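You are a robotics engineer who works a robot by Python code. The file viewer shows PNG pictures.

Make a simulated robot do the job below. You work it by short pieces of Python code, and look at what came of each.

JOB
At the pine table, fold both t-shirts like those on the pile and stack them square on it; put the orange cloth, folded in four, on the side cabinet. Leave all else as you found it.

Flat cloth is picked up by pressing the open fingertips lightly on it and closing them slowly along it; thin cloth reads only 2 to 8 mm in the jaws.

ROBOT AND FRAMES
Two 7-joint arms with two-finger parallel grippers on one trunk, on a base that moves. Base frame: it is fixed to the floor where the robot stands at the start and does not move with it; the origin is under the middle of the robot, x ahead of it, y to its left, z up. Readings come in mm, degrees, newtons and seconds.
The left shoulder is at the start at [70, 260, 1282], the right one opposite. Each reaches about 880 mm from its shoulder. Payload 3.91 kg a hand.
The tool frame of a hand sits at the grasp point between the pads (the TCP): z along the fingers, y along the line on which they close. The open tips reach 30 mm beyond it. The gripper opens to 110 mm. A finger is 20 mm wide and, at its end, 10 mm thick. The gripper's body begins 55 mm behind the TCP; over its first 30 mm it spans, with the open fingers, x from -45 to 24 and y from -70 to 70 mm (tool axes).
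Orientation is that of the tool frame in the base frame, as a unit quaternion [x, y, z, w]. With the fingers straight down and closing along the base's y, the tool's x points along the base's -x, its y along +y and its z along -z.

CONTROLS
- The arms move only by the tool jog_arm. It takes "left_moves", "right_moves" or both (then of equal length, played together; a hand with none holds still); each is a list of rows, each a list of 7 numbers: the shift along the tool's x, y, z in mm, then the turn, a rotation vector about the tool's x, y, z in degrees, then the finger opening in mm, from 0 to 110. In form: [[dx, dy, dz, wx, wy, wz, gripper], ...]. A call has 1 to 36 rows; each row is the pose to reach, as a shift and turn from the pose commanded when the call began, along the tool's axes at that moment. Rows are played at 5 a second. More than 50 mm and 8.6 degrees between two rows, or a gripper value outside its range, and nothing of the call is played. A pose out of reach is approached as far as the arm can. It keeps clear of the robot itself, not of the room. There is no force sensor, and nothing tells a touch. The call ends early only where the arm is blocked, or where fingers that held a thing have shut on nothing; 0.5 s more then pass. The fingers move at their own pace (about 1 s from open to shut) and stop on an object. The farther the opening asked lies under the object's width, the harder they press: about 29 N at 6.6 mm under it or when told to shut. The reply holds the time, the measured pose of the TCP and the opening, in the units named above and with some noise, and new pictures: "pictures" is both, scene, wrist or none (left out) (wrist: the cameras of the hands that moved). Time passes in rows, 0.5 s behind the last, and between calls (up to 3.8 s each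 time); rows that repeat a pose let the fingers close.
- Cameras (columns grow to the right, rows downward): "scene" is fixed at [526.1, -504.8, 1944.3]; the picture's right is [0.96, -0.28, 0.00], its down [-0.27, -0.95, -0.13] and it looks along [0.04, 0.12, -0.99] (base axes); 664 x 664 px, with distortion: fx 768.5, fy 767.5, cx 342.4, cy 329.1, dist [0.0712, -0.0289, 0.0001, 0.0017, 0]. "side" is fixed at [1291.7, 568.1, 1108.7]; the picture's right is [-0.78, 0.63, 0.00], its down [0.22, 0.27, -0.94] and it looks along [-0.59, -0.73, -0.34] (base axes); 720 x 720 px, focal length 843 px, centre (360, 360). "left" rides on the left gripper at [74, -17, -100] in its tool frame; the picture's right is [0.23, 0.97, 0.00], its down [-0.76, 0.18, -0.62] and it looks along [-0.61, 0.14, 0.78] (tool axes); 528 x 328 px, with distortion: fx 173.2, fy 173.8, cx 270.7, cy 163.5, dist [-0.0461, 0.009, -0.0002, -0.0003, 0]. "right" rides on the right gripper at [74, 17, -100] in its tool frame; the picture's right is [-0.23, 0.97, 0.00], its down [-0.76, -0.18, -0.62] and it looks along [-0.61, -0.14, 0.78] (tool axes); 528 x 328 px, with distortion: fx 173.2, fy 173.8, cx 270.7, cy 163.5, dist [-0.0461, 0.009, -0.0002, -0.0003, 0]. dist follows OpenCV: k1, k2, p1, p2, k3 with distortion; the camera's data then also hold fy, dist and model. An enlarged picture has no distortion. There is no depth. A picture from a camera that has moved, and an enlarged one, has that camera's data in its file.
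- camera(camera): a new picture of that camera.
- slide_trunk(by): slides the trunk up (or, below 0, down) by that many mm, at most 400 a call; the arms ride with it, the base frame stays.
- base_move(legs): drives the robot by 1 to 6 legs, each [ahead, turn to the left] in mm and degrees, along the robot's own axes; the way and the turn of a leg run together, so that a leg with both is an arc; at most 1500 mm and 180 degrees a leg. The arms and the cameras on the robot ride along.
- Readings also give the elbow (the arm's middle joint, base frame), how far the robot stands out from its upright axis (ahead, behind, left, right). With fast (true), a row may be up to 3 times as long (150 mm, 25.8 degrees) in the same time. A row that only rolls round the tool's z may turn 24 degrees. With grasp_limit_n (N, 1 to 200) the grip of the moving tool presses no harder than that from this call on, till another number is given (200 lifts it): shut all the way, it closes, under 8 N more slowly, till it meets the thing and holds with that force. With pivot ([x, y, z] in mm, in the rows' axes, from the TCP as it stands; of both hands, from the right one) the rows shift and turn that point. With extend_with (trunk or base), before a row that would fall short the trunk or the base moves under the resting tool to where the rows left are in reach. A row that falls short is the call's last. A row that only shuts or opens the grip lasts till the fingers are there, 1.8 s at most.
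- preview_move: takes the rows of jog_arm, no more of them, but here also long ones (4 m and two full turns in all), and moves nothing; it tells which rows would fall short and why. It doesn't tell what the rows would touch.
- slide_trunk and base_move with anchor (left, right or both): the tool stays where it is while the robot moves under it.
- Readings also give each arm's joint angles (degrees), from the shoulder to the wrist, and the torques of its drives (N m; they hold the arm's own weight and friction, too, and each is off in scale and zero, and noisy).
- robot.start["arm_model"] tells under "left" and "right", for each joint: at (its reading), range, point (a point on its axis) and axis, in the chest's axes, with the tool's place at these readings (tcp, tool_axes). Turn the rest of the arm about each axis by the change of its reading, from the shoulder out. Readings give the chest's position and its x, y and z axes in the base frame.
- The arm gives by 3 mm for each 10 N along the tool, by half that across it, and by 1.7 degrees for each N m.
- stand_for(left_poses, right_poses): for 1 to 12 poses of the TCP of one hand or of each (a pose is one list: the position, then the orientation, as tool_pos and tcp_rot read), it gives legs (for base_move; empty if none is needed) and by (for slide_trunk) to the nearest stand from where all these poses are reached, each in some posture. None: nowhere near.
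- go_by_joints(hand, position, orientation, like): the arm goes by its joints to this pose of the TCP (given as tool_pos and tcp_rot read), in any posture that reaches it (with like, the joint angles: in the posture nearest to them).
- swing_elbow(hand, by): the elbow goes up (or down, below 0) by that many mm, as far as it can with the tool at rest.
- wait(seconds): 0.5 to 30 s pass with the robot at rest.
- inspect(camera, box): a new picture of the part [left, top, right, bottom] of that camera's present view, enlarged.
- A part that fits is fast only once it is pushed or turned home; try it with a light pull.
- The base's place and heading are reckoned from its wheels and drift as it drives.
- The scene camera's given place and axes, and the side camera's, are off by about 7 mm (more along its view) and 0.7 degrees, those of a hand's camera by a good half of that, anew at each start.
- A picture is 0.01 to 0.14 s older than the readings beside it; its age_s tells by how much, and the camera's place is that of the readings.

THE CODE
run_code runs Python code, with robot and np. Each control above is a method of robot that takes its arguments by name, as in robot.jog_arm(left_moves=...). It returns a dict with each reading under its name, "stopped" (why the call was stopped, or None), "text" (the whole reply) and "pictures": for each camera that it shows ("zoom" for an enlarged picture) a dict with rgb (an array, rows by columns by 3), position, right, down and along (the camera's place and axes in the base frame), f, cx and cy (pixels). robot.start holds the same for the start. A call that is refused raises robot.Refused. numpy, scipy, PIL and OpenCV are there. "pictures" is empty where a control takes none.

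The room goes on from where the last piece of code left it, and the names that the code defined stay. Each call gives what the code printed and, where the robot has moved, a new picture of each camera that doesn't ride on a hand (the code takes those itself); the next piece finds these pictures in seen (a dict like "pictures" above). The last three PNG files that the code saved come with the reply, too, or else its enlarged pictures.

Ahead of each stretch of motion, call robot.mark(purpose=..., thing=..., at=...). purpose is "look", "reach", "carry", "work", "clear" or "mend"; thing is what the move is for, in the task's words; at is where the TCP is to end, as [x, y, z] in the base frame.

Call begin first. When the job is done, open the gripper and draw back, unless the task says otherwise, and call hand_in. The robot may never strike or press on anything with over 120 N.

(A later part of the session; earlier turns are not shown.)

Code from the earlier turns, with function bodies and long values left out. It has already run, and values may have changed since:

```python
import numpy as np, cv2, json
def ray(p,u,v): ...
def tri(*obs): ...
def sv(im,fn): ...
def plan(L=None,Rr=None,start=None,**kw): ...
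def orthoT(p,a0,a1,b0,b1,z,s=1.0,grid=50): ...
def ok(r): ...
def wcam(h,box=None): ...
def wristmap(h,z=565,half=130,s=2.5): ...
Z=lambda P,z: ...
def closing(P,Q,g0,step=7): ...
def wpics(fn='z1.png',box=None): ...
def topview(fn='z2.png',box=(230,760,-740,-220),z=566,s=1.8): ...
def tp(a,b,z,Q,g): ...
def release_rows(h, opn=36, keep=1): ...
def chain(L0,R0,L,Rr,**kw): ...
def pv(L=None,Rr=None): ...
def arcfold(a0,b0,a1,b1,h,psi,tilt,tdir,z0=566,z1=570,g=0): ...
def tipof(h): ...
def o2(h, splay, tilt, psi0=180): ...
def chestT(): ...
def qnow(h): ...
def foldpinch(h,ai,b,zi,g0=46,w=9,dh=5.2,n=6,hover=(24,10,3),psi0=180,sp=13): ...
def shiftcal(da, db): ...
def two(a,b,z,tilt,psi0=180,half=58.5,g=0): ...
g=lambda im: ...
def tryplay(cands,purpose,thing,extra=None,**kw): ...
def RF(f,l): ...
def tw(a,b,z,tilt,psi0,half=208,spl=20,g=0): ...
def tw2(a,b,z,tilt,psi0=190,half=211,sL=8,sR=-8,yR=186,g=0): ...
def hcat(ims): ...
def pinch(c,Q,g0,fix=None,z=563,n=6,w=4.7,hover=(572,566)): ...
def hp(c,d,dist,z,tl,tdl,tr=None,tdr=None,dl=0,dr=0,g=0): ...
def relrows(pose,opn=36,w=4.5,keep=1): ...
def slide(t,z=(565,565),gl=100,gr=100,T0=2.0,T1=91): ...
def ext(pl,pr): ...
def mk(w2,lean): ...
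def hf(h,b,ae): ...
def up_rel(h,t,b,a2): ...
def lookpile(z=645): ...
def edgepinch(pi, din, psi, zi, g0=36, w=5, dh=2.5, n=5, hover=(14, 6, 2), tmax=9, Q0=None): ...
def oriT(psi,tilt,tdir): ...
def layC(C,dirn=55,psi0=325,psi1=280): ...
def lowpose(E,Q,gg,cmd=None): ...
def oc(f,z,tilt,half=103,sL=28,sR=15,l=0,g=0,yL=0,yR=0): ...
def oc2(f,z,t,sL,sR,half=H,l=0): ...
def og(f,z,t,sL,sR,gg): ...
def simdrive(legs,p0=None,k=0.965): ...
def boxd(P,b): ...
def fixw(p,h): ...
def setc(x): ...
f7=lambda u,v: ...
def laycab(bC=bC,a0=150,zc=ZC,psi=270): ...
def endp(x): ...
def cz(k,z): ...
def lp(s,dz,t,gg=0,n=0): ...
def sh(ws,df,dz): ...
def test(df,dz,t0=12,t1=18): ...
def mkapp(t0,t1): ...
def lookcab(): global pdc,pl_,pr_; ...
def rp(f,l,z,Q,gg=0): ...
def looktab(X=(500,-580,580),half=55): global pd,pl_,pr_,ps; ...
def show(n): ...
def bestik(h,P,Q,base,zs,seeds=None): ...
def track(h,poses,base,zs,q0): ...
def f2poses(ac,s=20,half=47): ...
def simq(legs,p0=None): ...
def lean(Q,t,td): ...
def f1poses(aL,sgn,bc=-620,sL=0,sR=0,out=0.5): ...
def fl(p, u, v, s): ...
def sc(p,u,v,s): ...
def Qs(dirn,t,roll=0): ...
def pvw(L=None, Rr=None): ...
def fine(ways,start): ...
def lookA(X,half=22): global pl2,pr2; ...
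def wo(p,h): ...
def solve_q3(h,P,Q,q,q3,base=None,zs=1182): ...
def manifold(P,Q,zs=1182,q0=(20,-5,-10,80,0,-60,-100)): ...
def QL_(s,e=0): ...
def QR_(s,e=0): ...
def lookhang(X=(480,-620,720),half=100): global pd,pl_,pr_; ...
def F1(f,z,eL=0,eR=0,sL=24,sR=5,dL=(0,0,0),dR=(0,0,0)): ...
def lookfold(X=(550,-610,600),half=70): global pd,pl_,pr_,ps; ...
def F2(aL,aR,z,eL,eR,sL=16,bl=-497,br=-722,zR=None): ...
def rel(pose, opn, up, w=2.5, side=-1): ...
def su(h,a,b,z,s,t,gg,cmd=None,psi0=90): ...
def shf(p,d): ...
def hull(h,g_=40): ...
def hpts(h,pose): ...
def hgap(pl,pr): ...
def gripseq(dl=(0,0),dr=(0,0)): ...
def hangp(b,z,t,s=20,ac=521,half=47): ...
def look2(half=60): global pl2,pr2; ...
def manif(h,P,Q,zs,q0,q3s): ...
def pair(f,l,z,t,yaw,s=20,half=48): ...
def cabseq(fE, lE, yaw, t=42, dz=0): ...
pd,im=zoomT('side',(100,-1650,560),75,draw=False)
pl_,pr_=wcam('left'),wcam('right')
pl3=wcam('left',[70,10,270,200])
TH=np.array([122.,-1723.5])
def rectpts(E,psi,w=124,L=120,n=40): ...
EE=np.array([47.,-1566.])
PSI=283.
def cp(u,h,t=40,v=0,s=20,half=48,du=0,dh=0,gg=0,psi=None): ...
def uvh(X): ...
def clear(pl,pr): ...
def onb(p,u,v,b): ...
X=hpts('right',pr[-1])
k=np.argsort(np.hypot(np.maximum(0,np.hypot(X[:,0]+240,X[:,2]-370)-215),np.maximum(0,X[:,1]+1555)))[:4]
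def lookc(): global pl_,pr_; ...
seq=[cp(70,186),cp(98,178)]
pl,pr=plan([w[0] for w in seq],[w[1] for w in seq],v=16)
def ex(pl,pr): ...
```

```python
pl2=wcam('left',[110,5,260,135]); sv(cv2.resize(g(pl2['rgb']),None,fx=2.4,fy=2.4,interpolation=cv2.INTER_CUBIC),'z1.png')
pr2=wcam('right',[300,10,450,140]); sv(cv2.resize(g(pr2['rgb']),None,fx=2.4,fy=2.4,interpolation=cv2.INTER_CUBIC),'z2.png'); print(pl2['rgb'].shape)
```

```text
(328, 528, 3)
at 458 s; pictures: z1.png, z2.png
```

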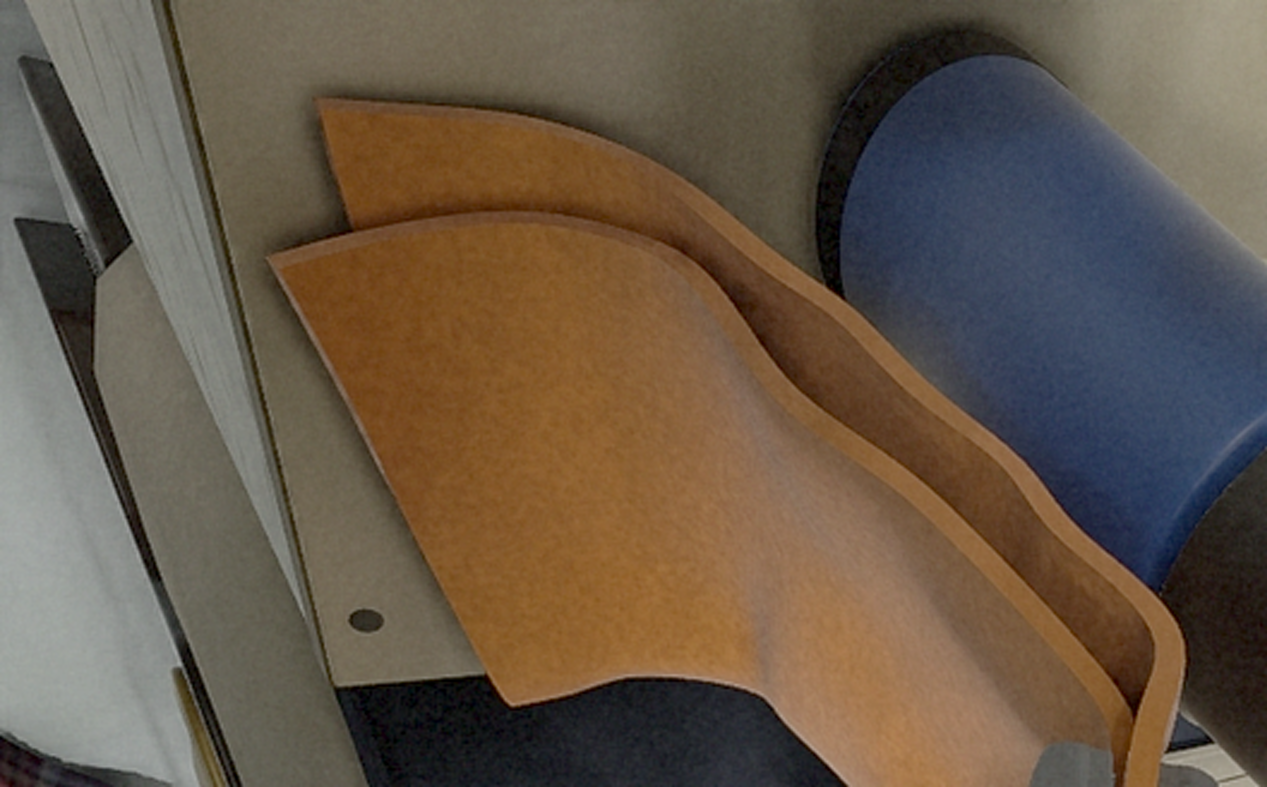

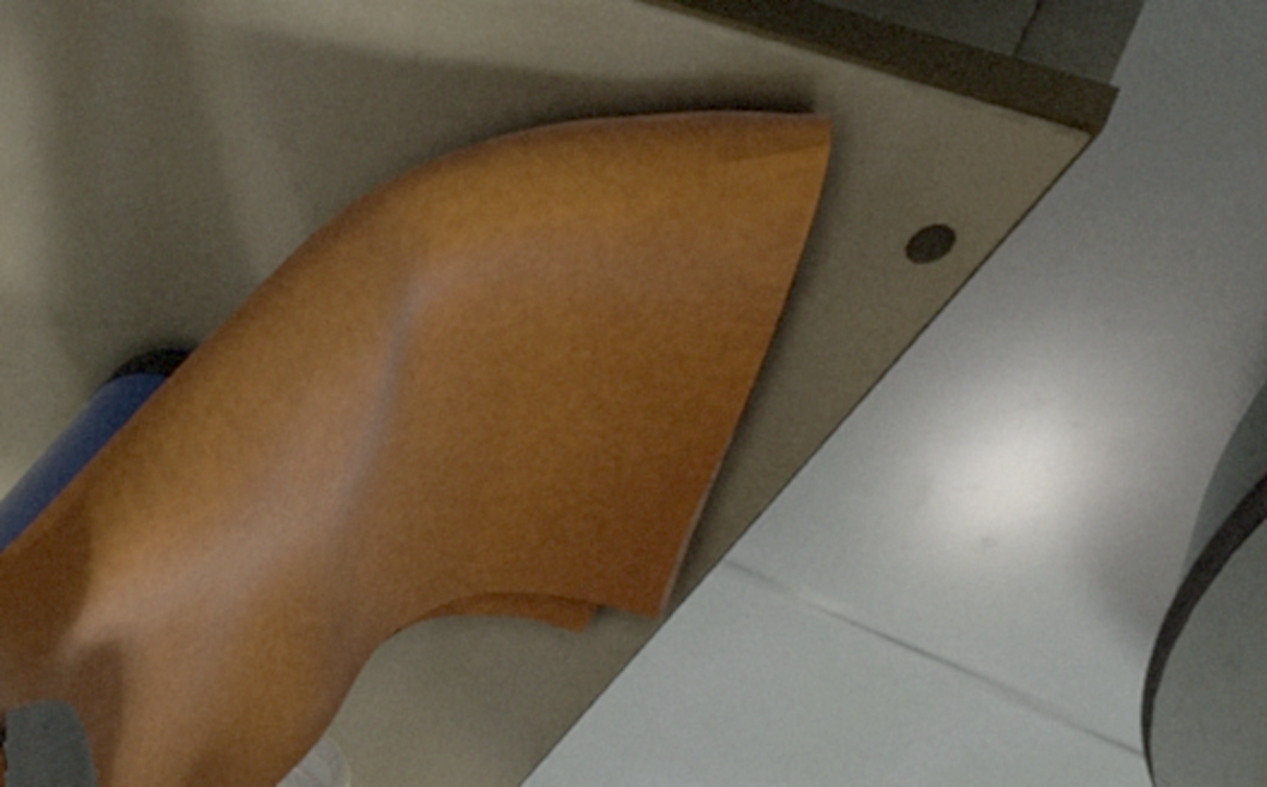

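```python
for nm,l_,r_ in (('top D',(281,267),(660,614)),('bottom A',(324,108),(582,631)),('loop',(511,706),(832,130)),('NW',(335,688),(1089,137)),('screw',(366,621),(931,244))):
    X,e=tri(sc(pl2,*l_,2.4),sc(pr2,*r_,2.4)); print(nm,X,e,uvh(X))
print('thermos uv',uvh([*TH,499]))
```

```text
top D [   97.7 -1588.3   506.6] [1.3, 1.3] [33.1 44.4  7.6]
bottom A [  120.5 -1600.3   498.2] [1.3, 1.3] [50.  63.9 -0.8]
loop [   -5.2 -1617.3   511.2] [2.1, 2.1] [ 38.2 -62.4  12.2]
NW [   -6.8 -1582.9   496.1] [2.3, 2.3] [  4.4 -56.2  -2.9]
screw [   12.8 -1591.8   496. ] [1.9, 1.9] [ 17.4 -39.1  -3. ]
thermos uv [170.3  37.6   0. ]
at 458 s; pictures: none, as the robot has not moved
```

```python
seq=[cp(75,178),cp(52,174)]
pl,pr=plan([w[0] for w in seq],[w[1] for w in seq],v=16)
def ex(pl,pr):
    s2=[cp(80,140),cp(80,100),cp(68,60),cp(42,36),cp(25,15)]
    return pl+[w[0] for w in s2],pr+[w[1] for w in s2]
tryplay([(pl,pr)],'work','orange cloth',ex); lookc()
```

```text
0 5 every row is in reach
left tcp [  111.9 -1585.4   694.2] err [ 0.5  0.5 -0.4] ang 0.3 w 4.7 q [39, 15, -94, 96, 20, -72, -2] elb [  448. -1431.   891.]
right tcp [   -2.2 -1612.1   694.6] err [-0.  0.  0.] ang 0.4 w 4.7 q [51, 36, -95, 96, -11, -28, 1] elb [ -333. -1384.   976.]
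t 459.2 chest [  146. -1102.  1184.] stopped None
at 459 s; pictures: scene, side, z1.png, z2.png
```

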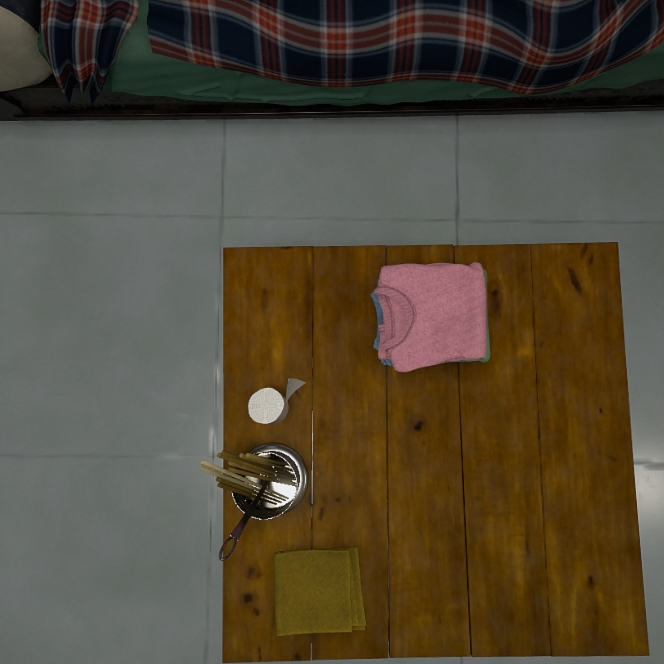

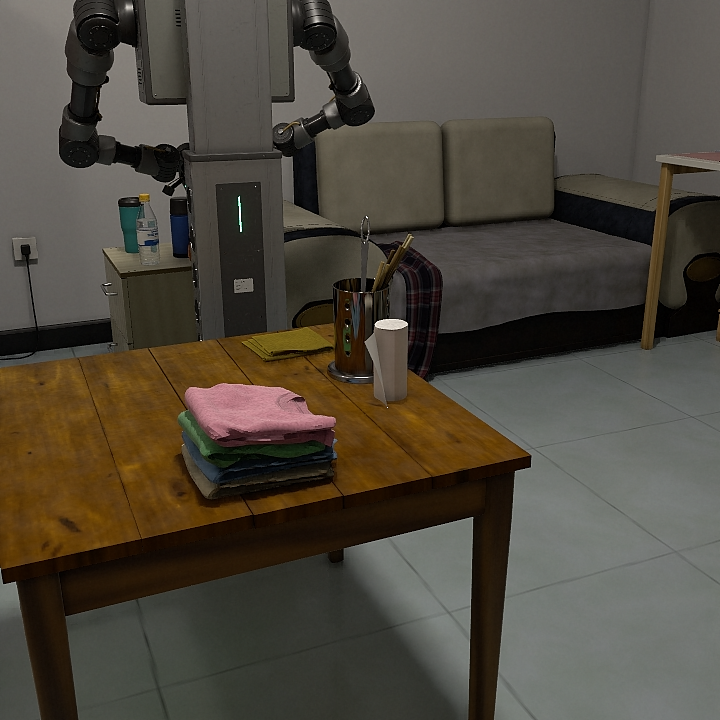

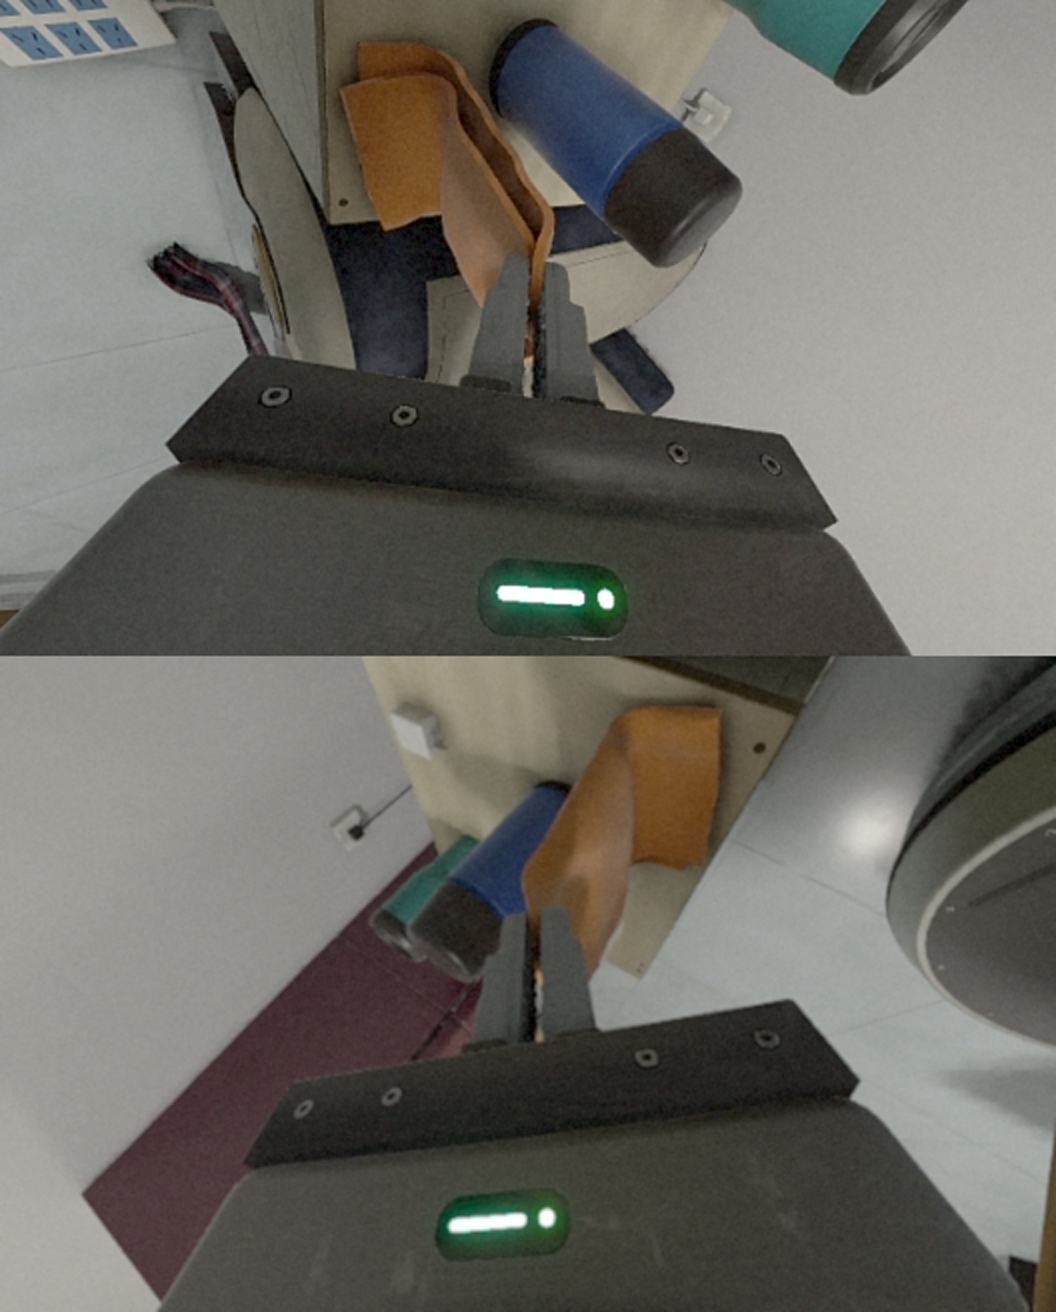

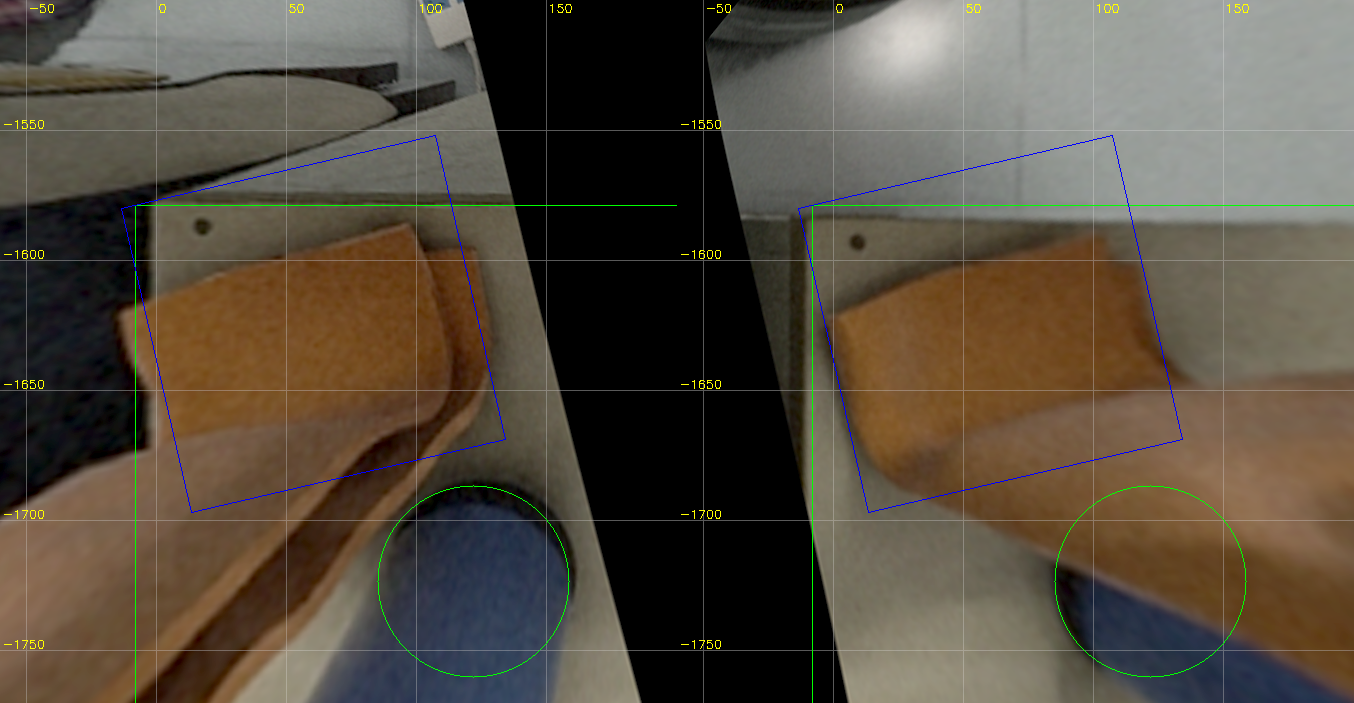

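```python
cands=[]
for t in (35,40):
    seq=[cp(36,225,38),cp(5,246,t),cp(-42,228,t),cp(-46,165,t),cp(0,151,t),cp(72,148,t)]
    cands.append(plan([w[0] for w in seq],[w[1] for w in seq],v=lambda s:26 if s<4 else 18))
def ex(pl,pr):
    s2=[cp(100,148,38),cp(100,120),cp(88,90),cp(68,60),cp(42,36),cp(25,15)]
    return pl+[w[0] for w in s2],pr+[w[1] for w in s2]
tryplay(cands,'mend','orange cloth',ex); lookc()
```

```text
0 16 every row is in reach
left tcp [  116.6 -1606.6   669.8] err [ 0.3  0.6 -0.3] ang 0.4 w 4.7 q [36, 15, -83, 90, 0, -65, 8] elb [  452. -1422.   885.]
right tcp [    3.2 -1633.8   670.1] err [ 0.4 -0.3  0. ] ang 0.3 w 4.7 q [51, 31, -92, 87, -19, -23, 4] elb [ -307. -1400.   968.]
t 463.2 chest [  146. -1102.  1184.] stopped None
at 463 s; pictures: scene, side, z1.png, z2.png
```

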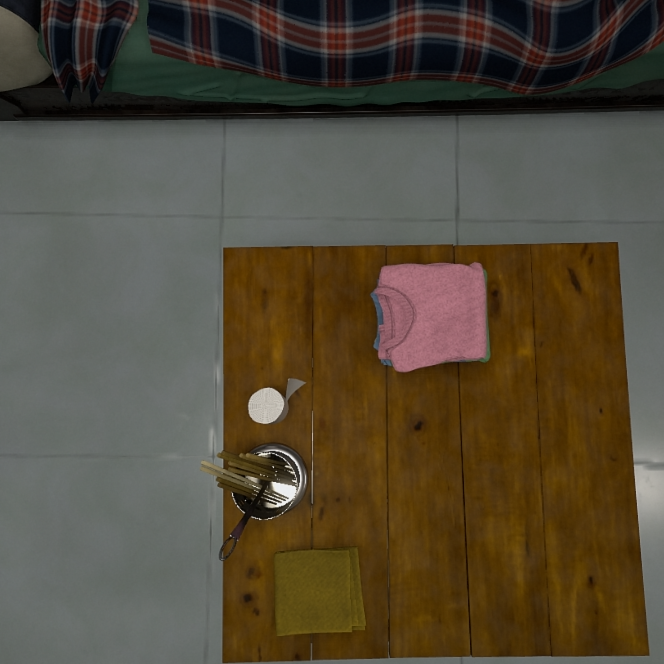

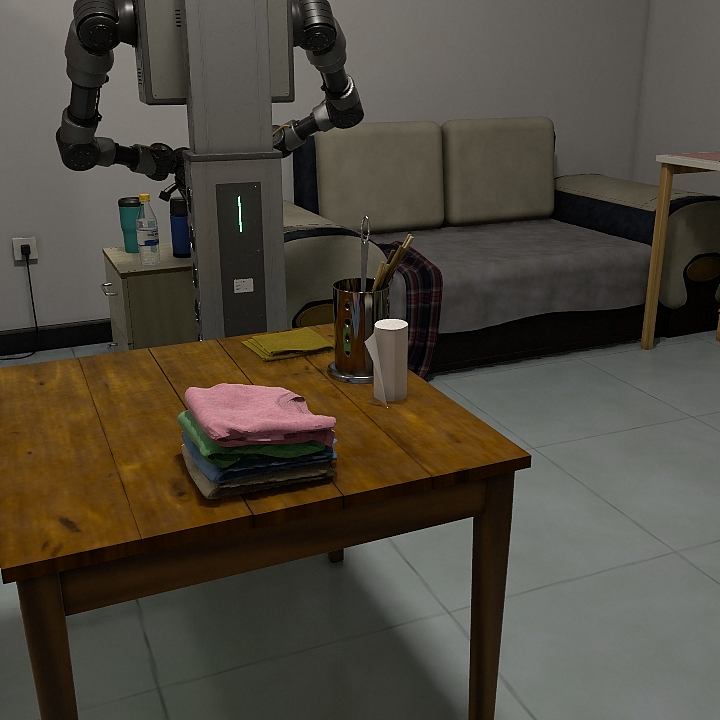

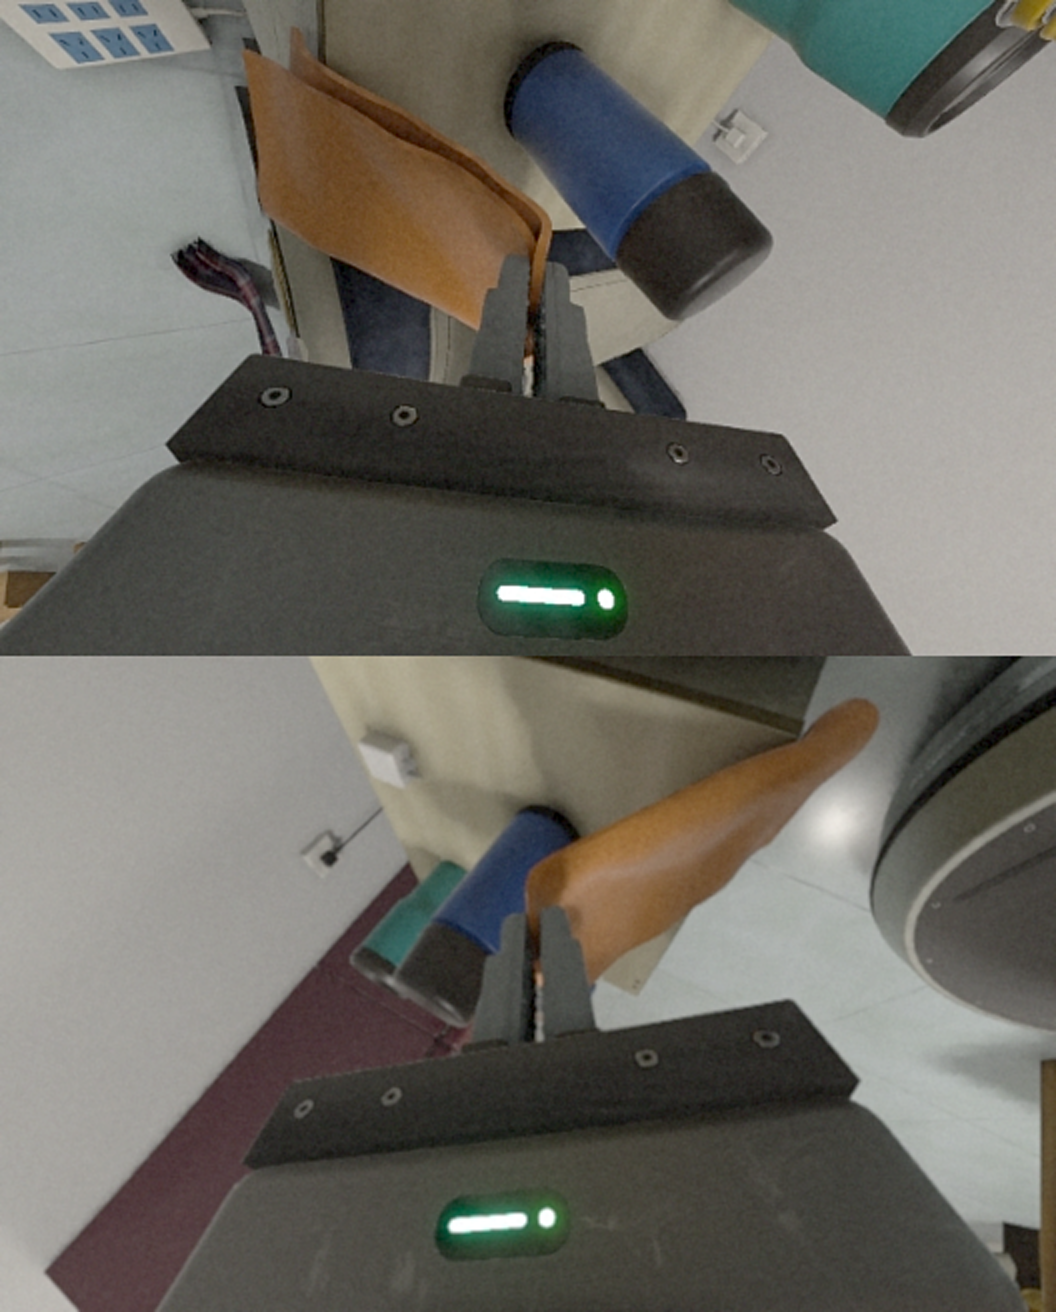

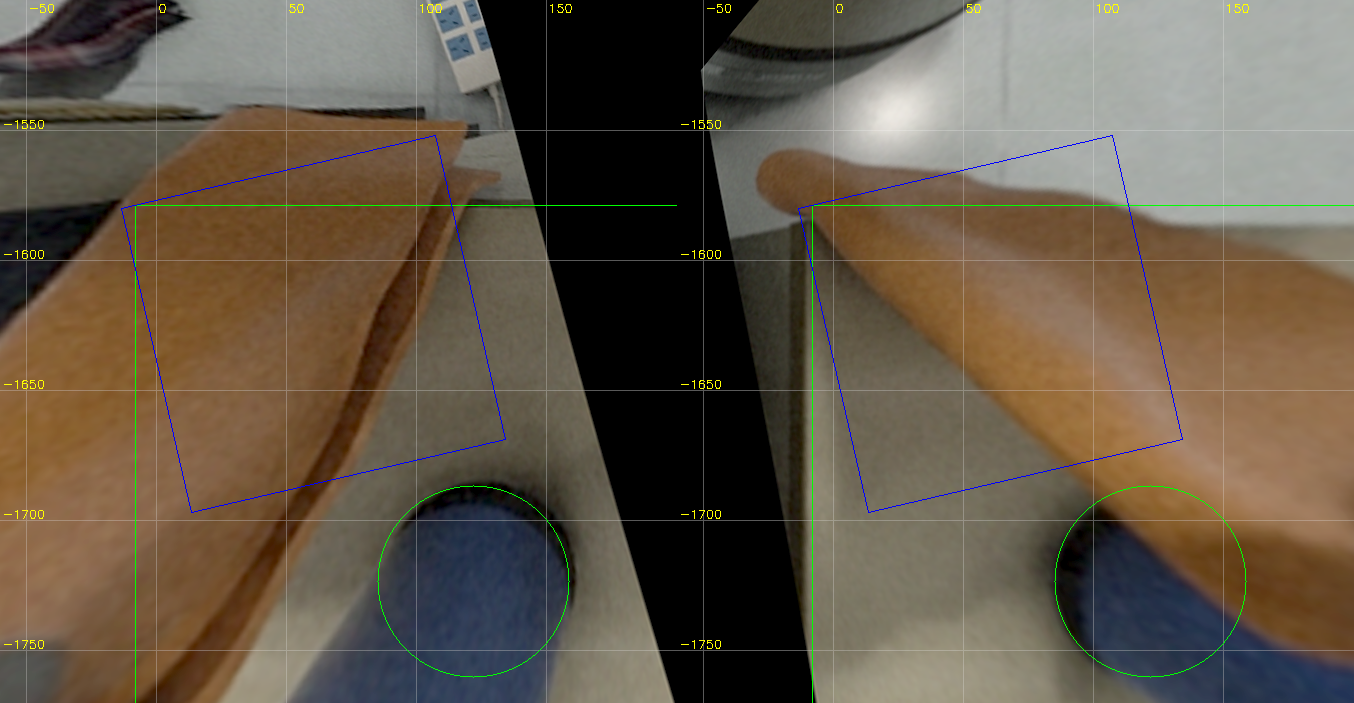

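```python
seq=[cp(101,148,36)]
pl,pr=plan([w[0] for w in seq],[w[1] for w in seq],v=12); print(clear(pl,pr))
tryplay([(pl,pr)],'work','orange cloth'); lookc()
```

```text
{'thermos': 27, 'bottle': 51, 'cab': 142, 'sofa': 125}
0 4 every row is in reach
left tcp [  123.4 -1635.5   669.6] err [ 0.7 -0.3 -0.2] ang 0.4 w 4.7 q [37, 15, -80, 86, -4, -62, 8] elb [  451. -1426.   888.]
right tcp [   10.2 -1661.5   670.4] err [ 1.  -0.2  0.6] ang 0.3 w 4.7 q [53, 28, -93, 81, -19, -20, 5] elb [ -289. -1416.   972.]
t 464.7 chest [  146. -1102.  1184.] stopped None
at 465 s; pictures: scene, side, z1.png, z2.png
```

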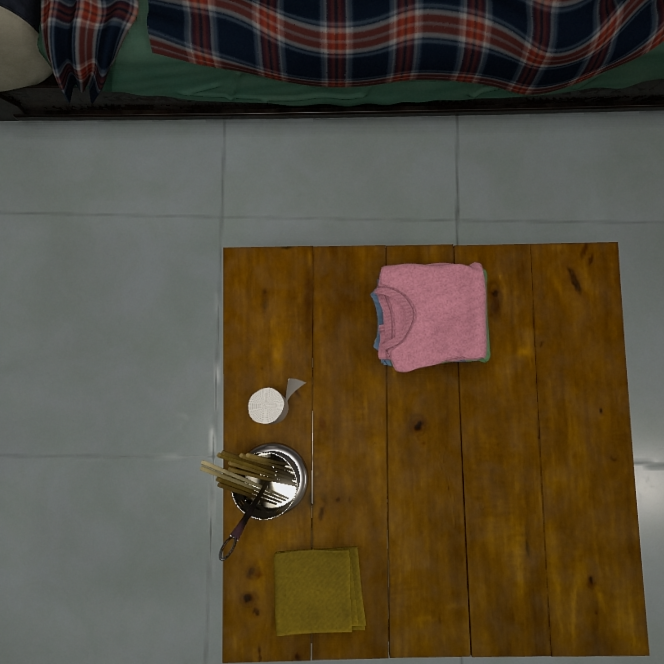

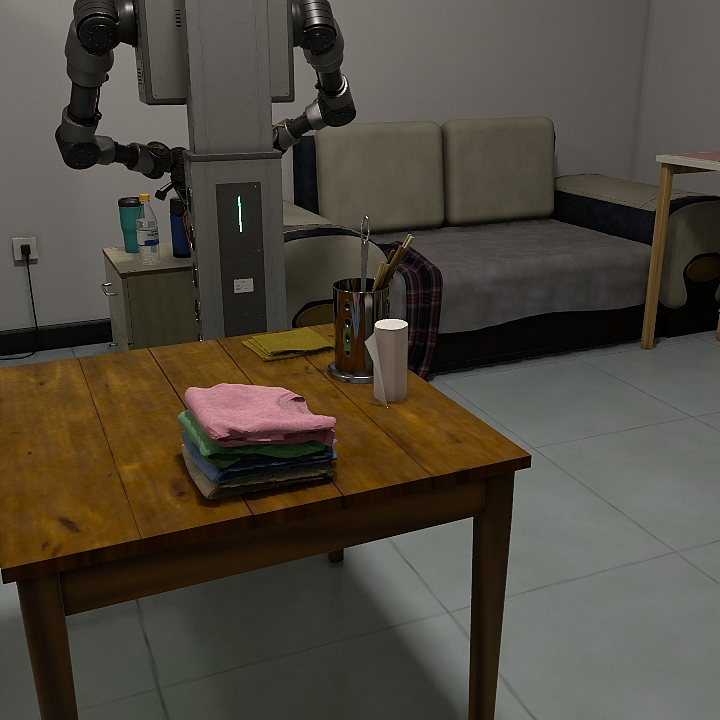

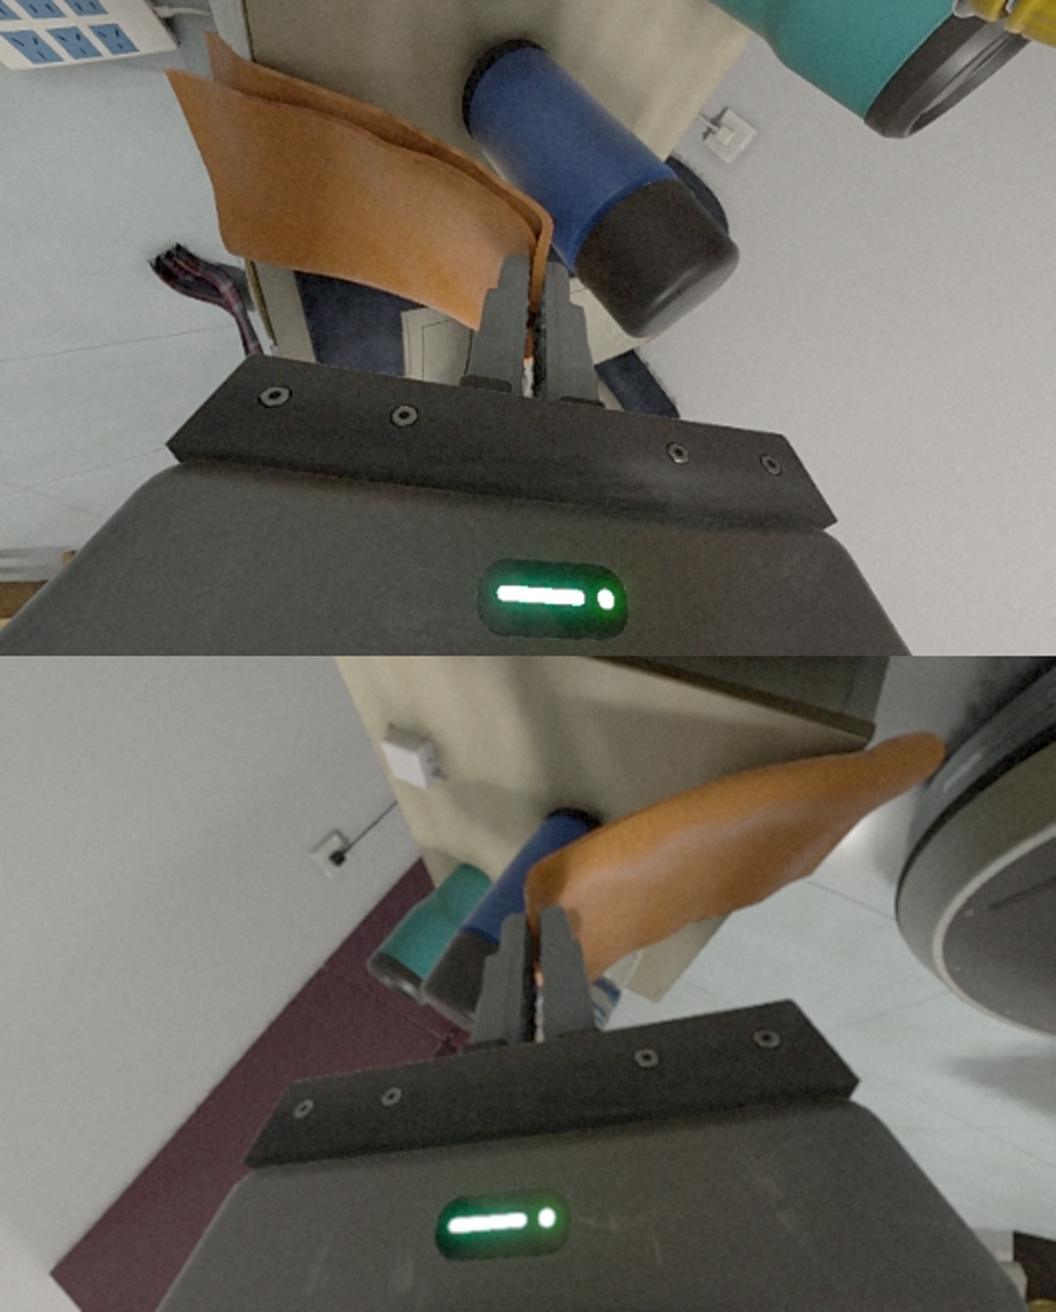

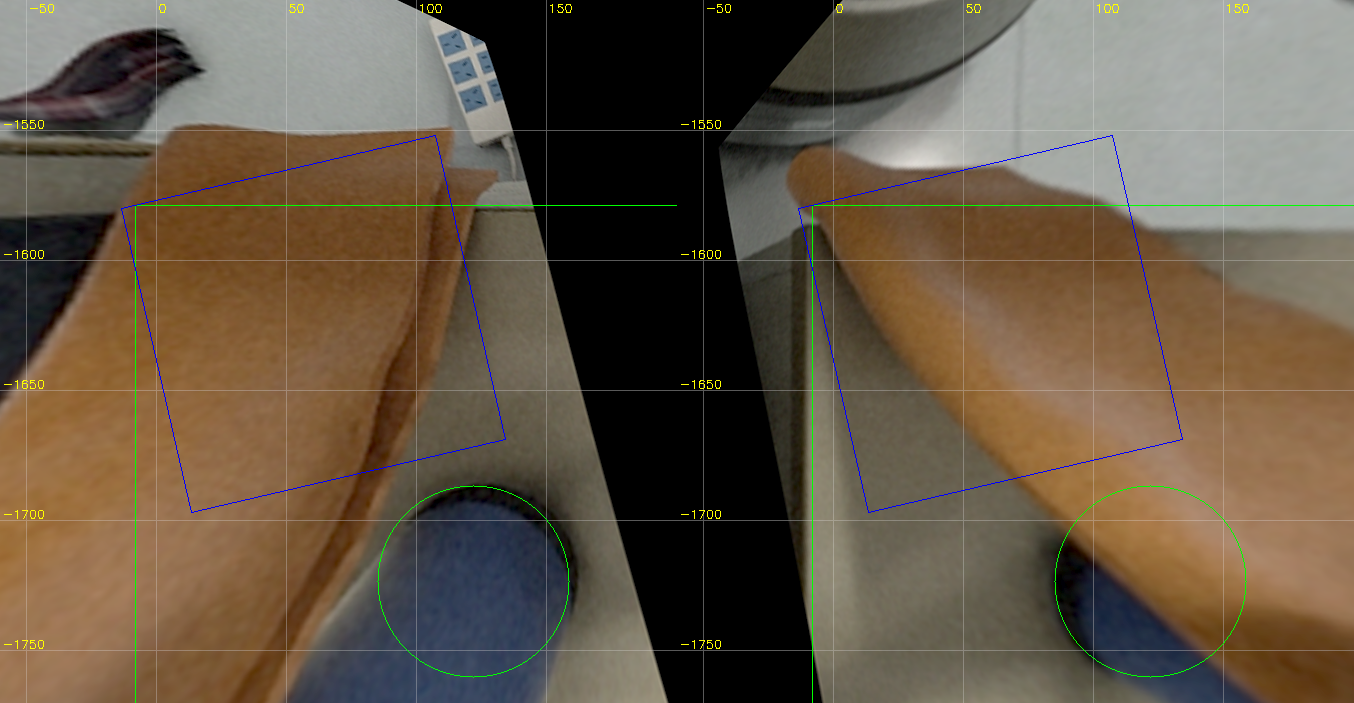

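```python
seq=[cp(102,132,38)]
pl,pr=plan([w[0] for w in seq],[w[1] for w in seq],v=10); print(clear(pl,pr))
tryplay([(pl,pr)],'work','orange cloth'); lookc()
pl2=wcam('left',[60,0,260,150]); sv(cv2.resize(g(pl2['rgb']),None,fx=2.4,fy=2.4,interpolation=cv2.INTER_CUBIC),'z3.png')
```

```text
{'thermos': 27, 'bottle': 46, 'cab': 126, 'sofa': 108}
0 3 every row is in reach
left tcp [  123.1 -1634.4   653.4] err [0.3 1.  0.2] ang 0.3 w 4.7 q [38, 15, -86, 83, 4, -60, 7] elb [  447. -1429.   890.]
right tcp [    9.6 -1661.5   653.6] err [0.3 0.  0.4] ang 0.2 w 4.7 q [51, 27, -94, 78, -15, -19, 1] elb [ -284. -1409.   960.]
t 466.8 chest [  146. -1102.  1184.] stopped None
at 467 s; pictures: scene, side, z1.png, z2.png, z3.png
```

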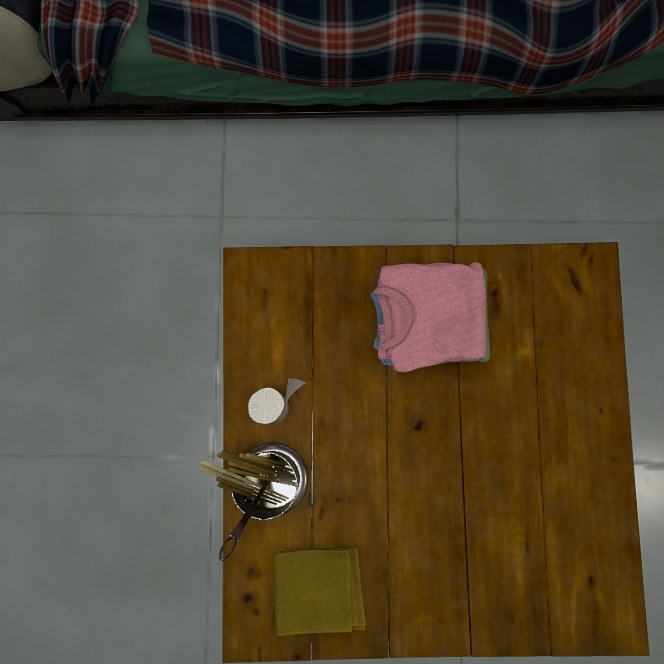

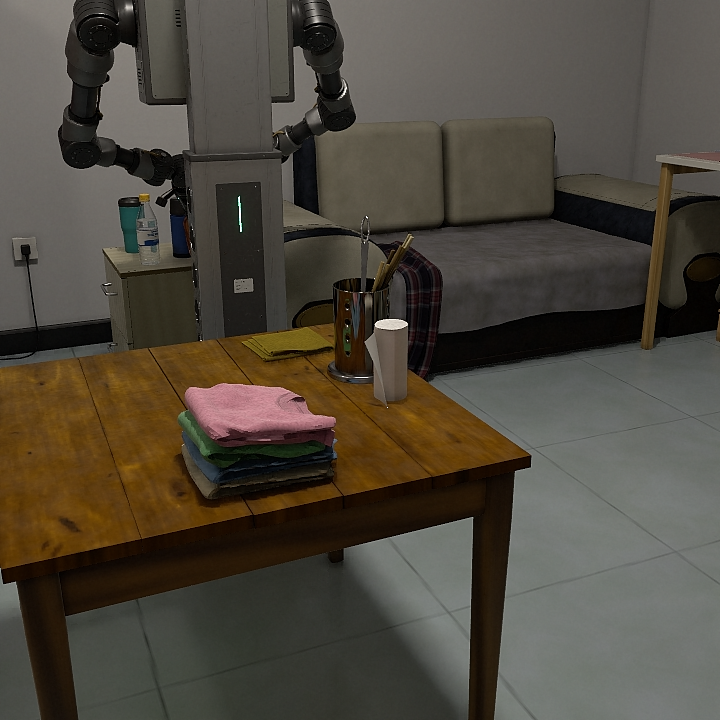

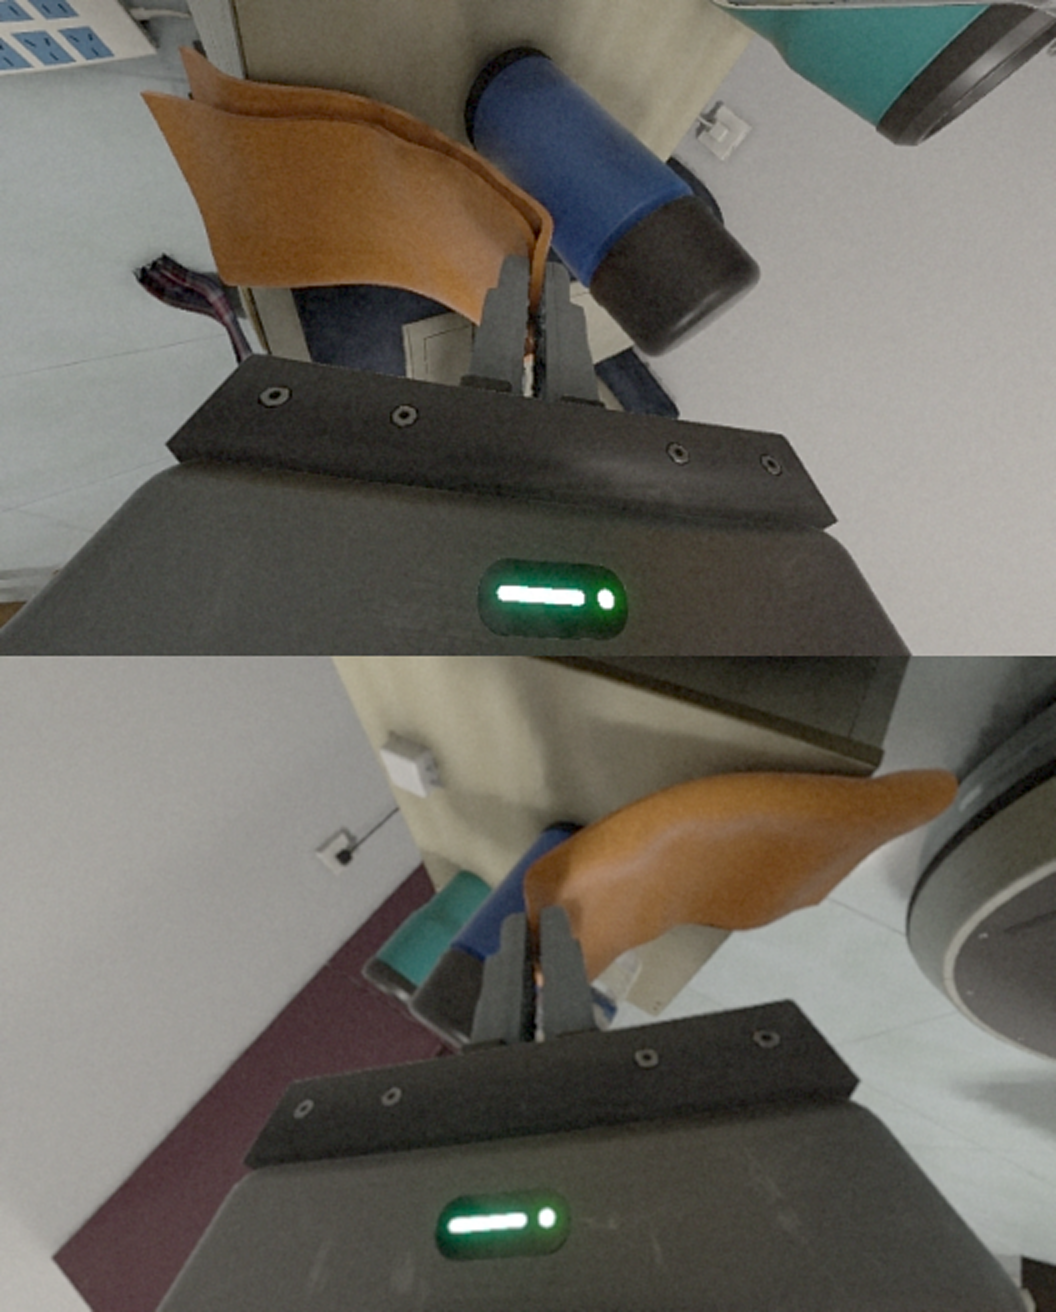

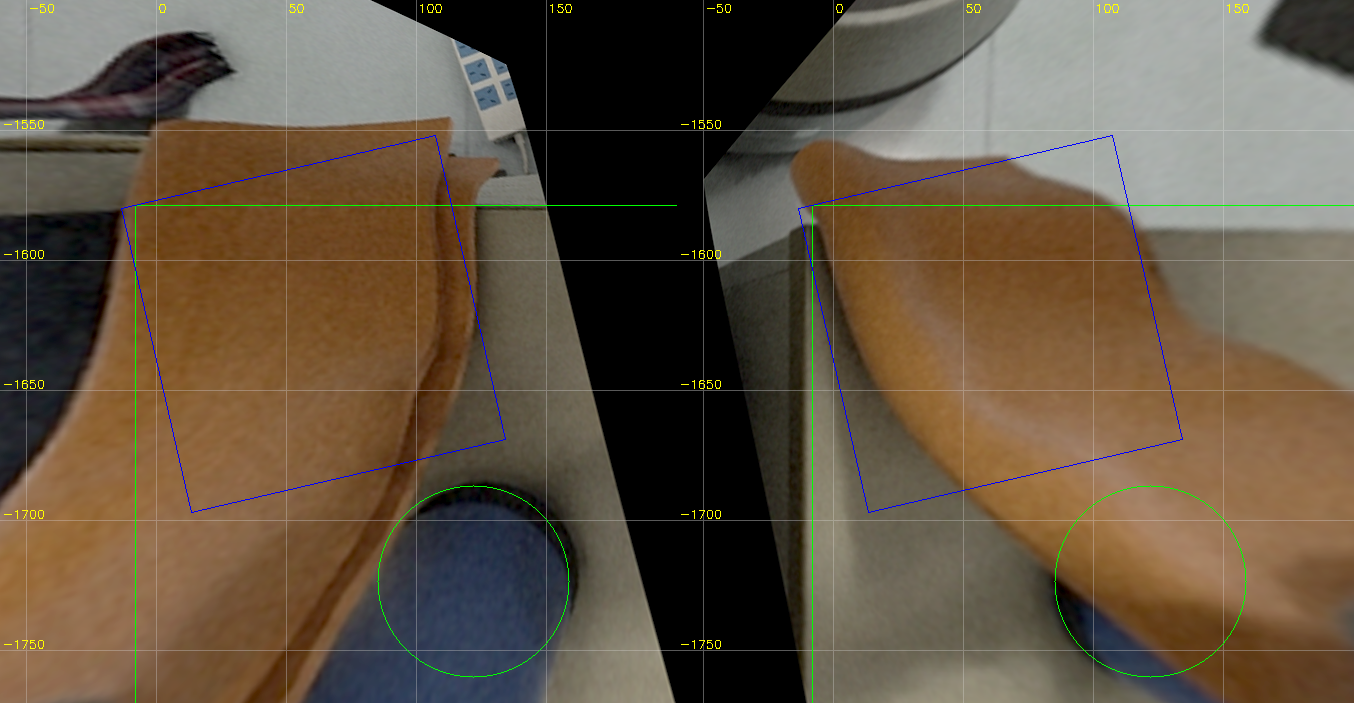

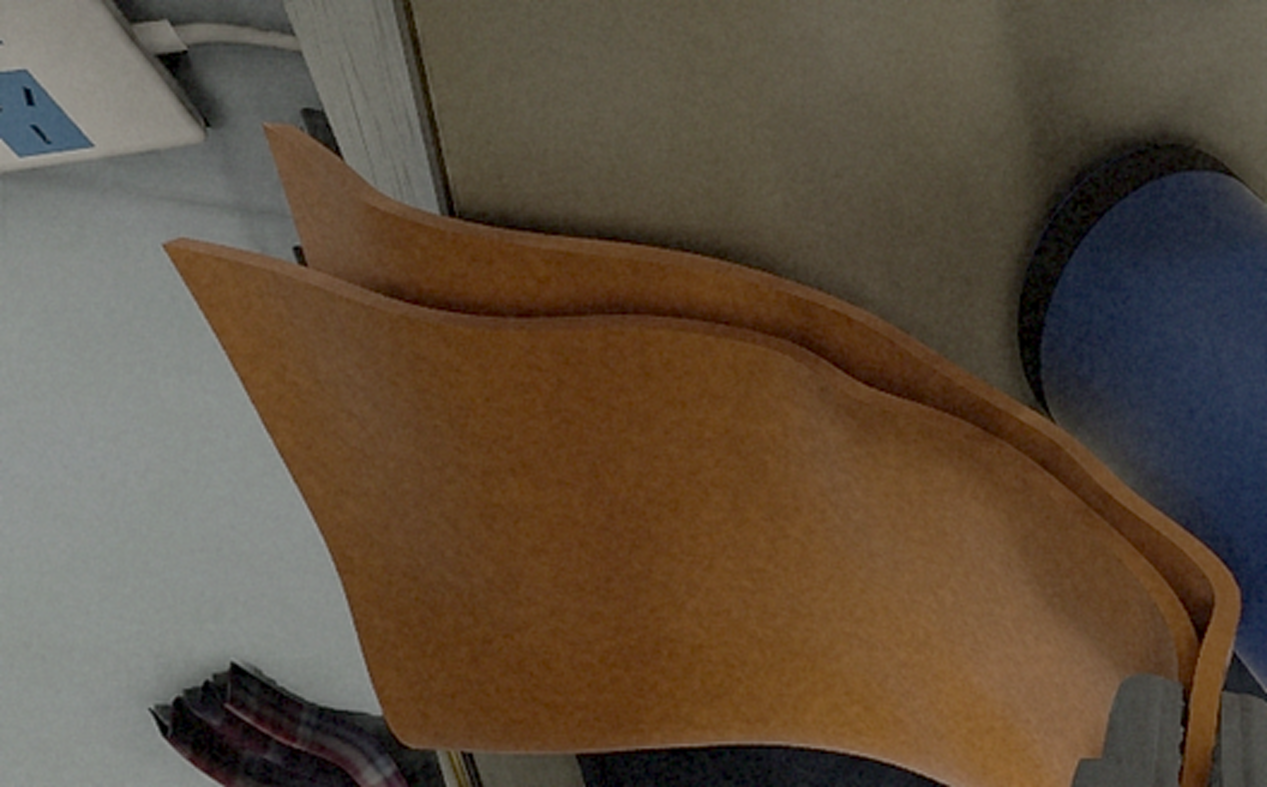

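```python
seq=[cp(103,158,38)]
pl,pr=plan([w[0] for w in seq],[w[1] for w in seq],v=10); print(clear(pl,pr))
tryplay([(pl,pr)],'work','orange cloth'); lookc()
pl2=wcam('left',[60,0,260,150]); sv(cv2.resize(g(pl2['rgb']),None,fx=2.4,fy=2.4,interpolation=cv2.INTER_CUBIC),'z3.png')
```

```text
{'thermos': 26, 'bottle': 48, 'cab': 130, 'sofa': 112}
0 4 every row is in reach
left tcp [  123.5 -1635.3   679.4] err [0.4 1.  0.2] ang 0.3 w 4.7 q [38, 16, -83, 88, 0, -63, 7] elb [  454. -1432.   893.]
right tcp [    9.8 -1662.5   679.5] err [0.3 0.  0.3] ang 0.2 w 4.7 q [53, 29, -92, 83, -18, -21, 3] elb [ -295. -1412.   972.]
t 468.1 chest [  146. -1102.  1184.] stopped None
at 469 s; pictures: scene, side, z1.png, z2.png, z3.png
```

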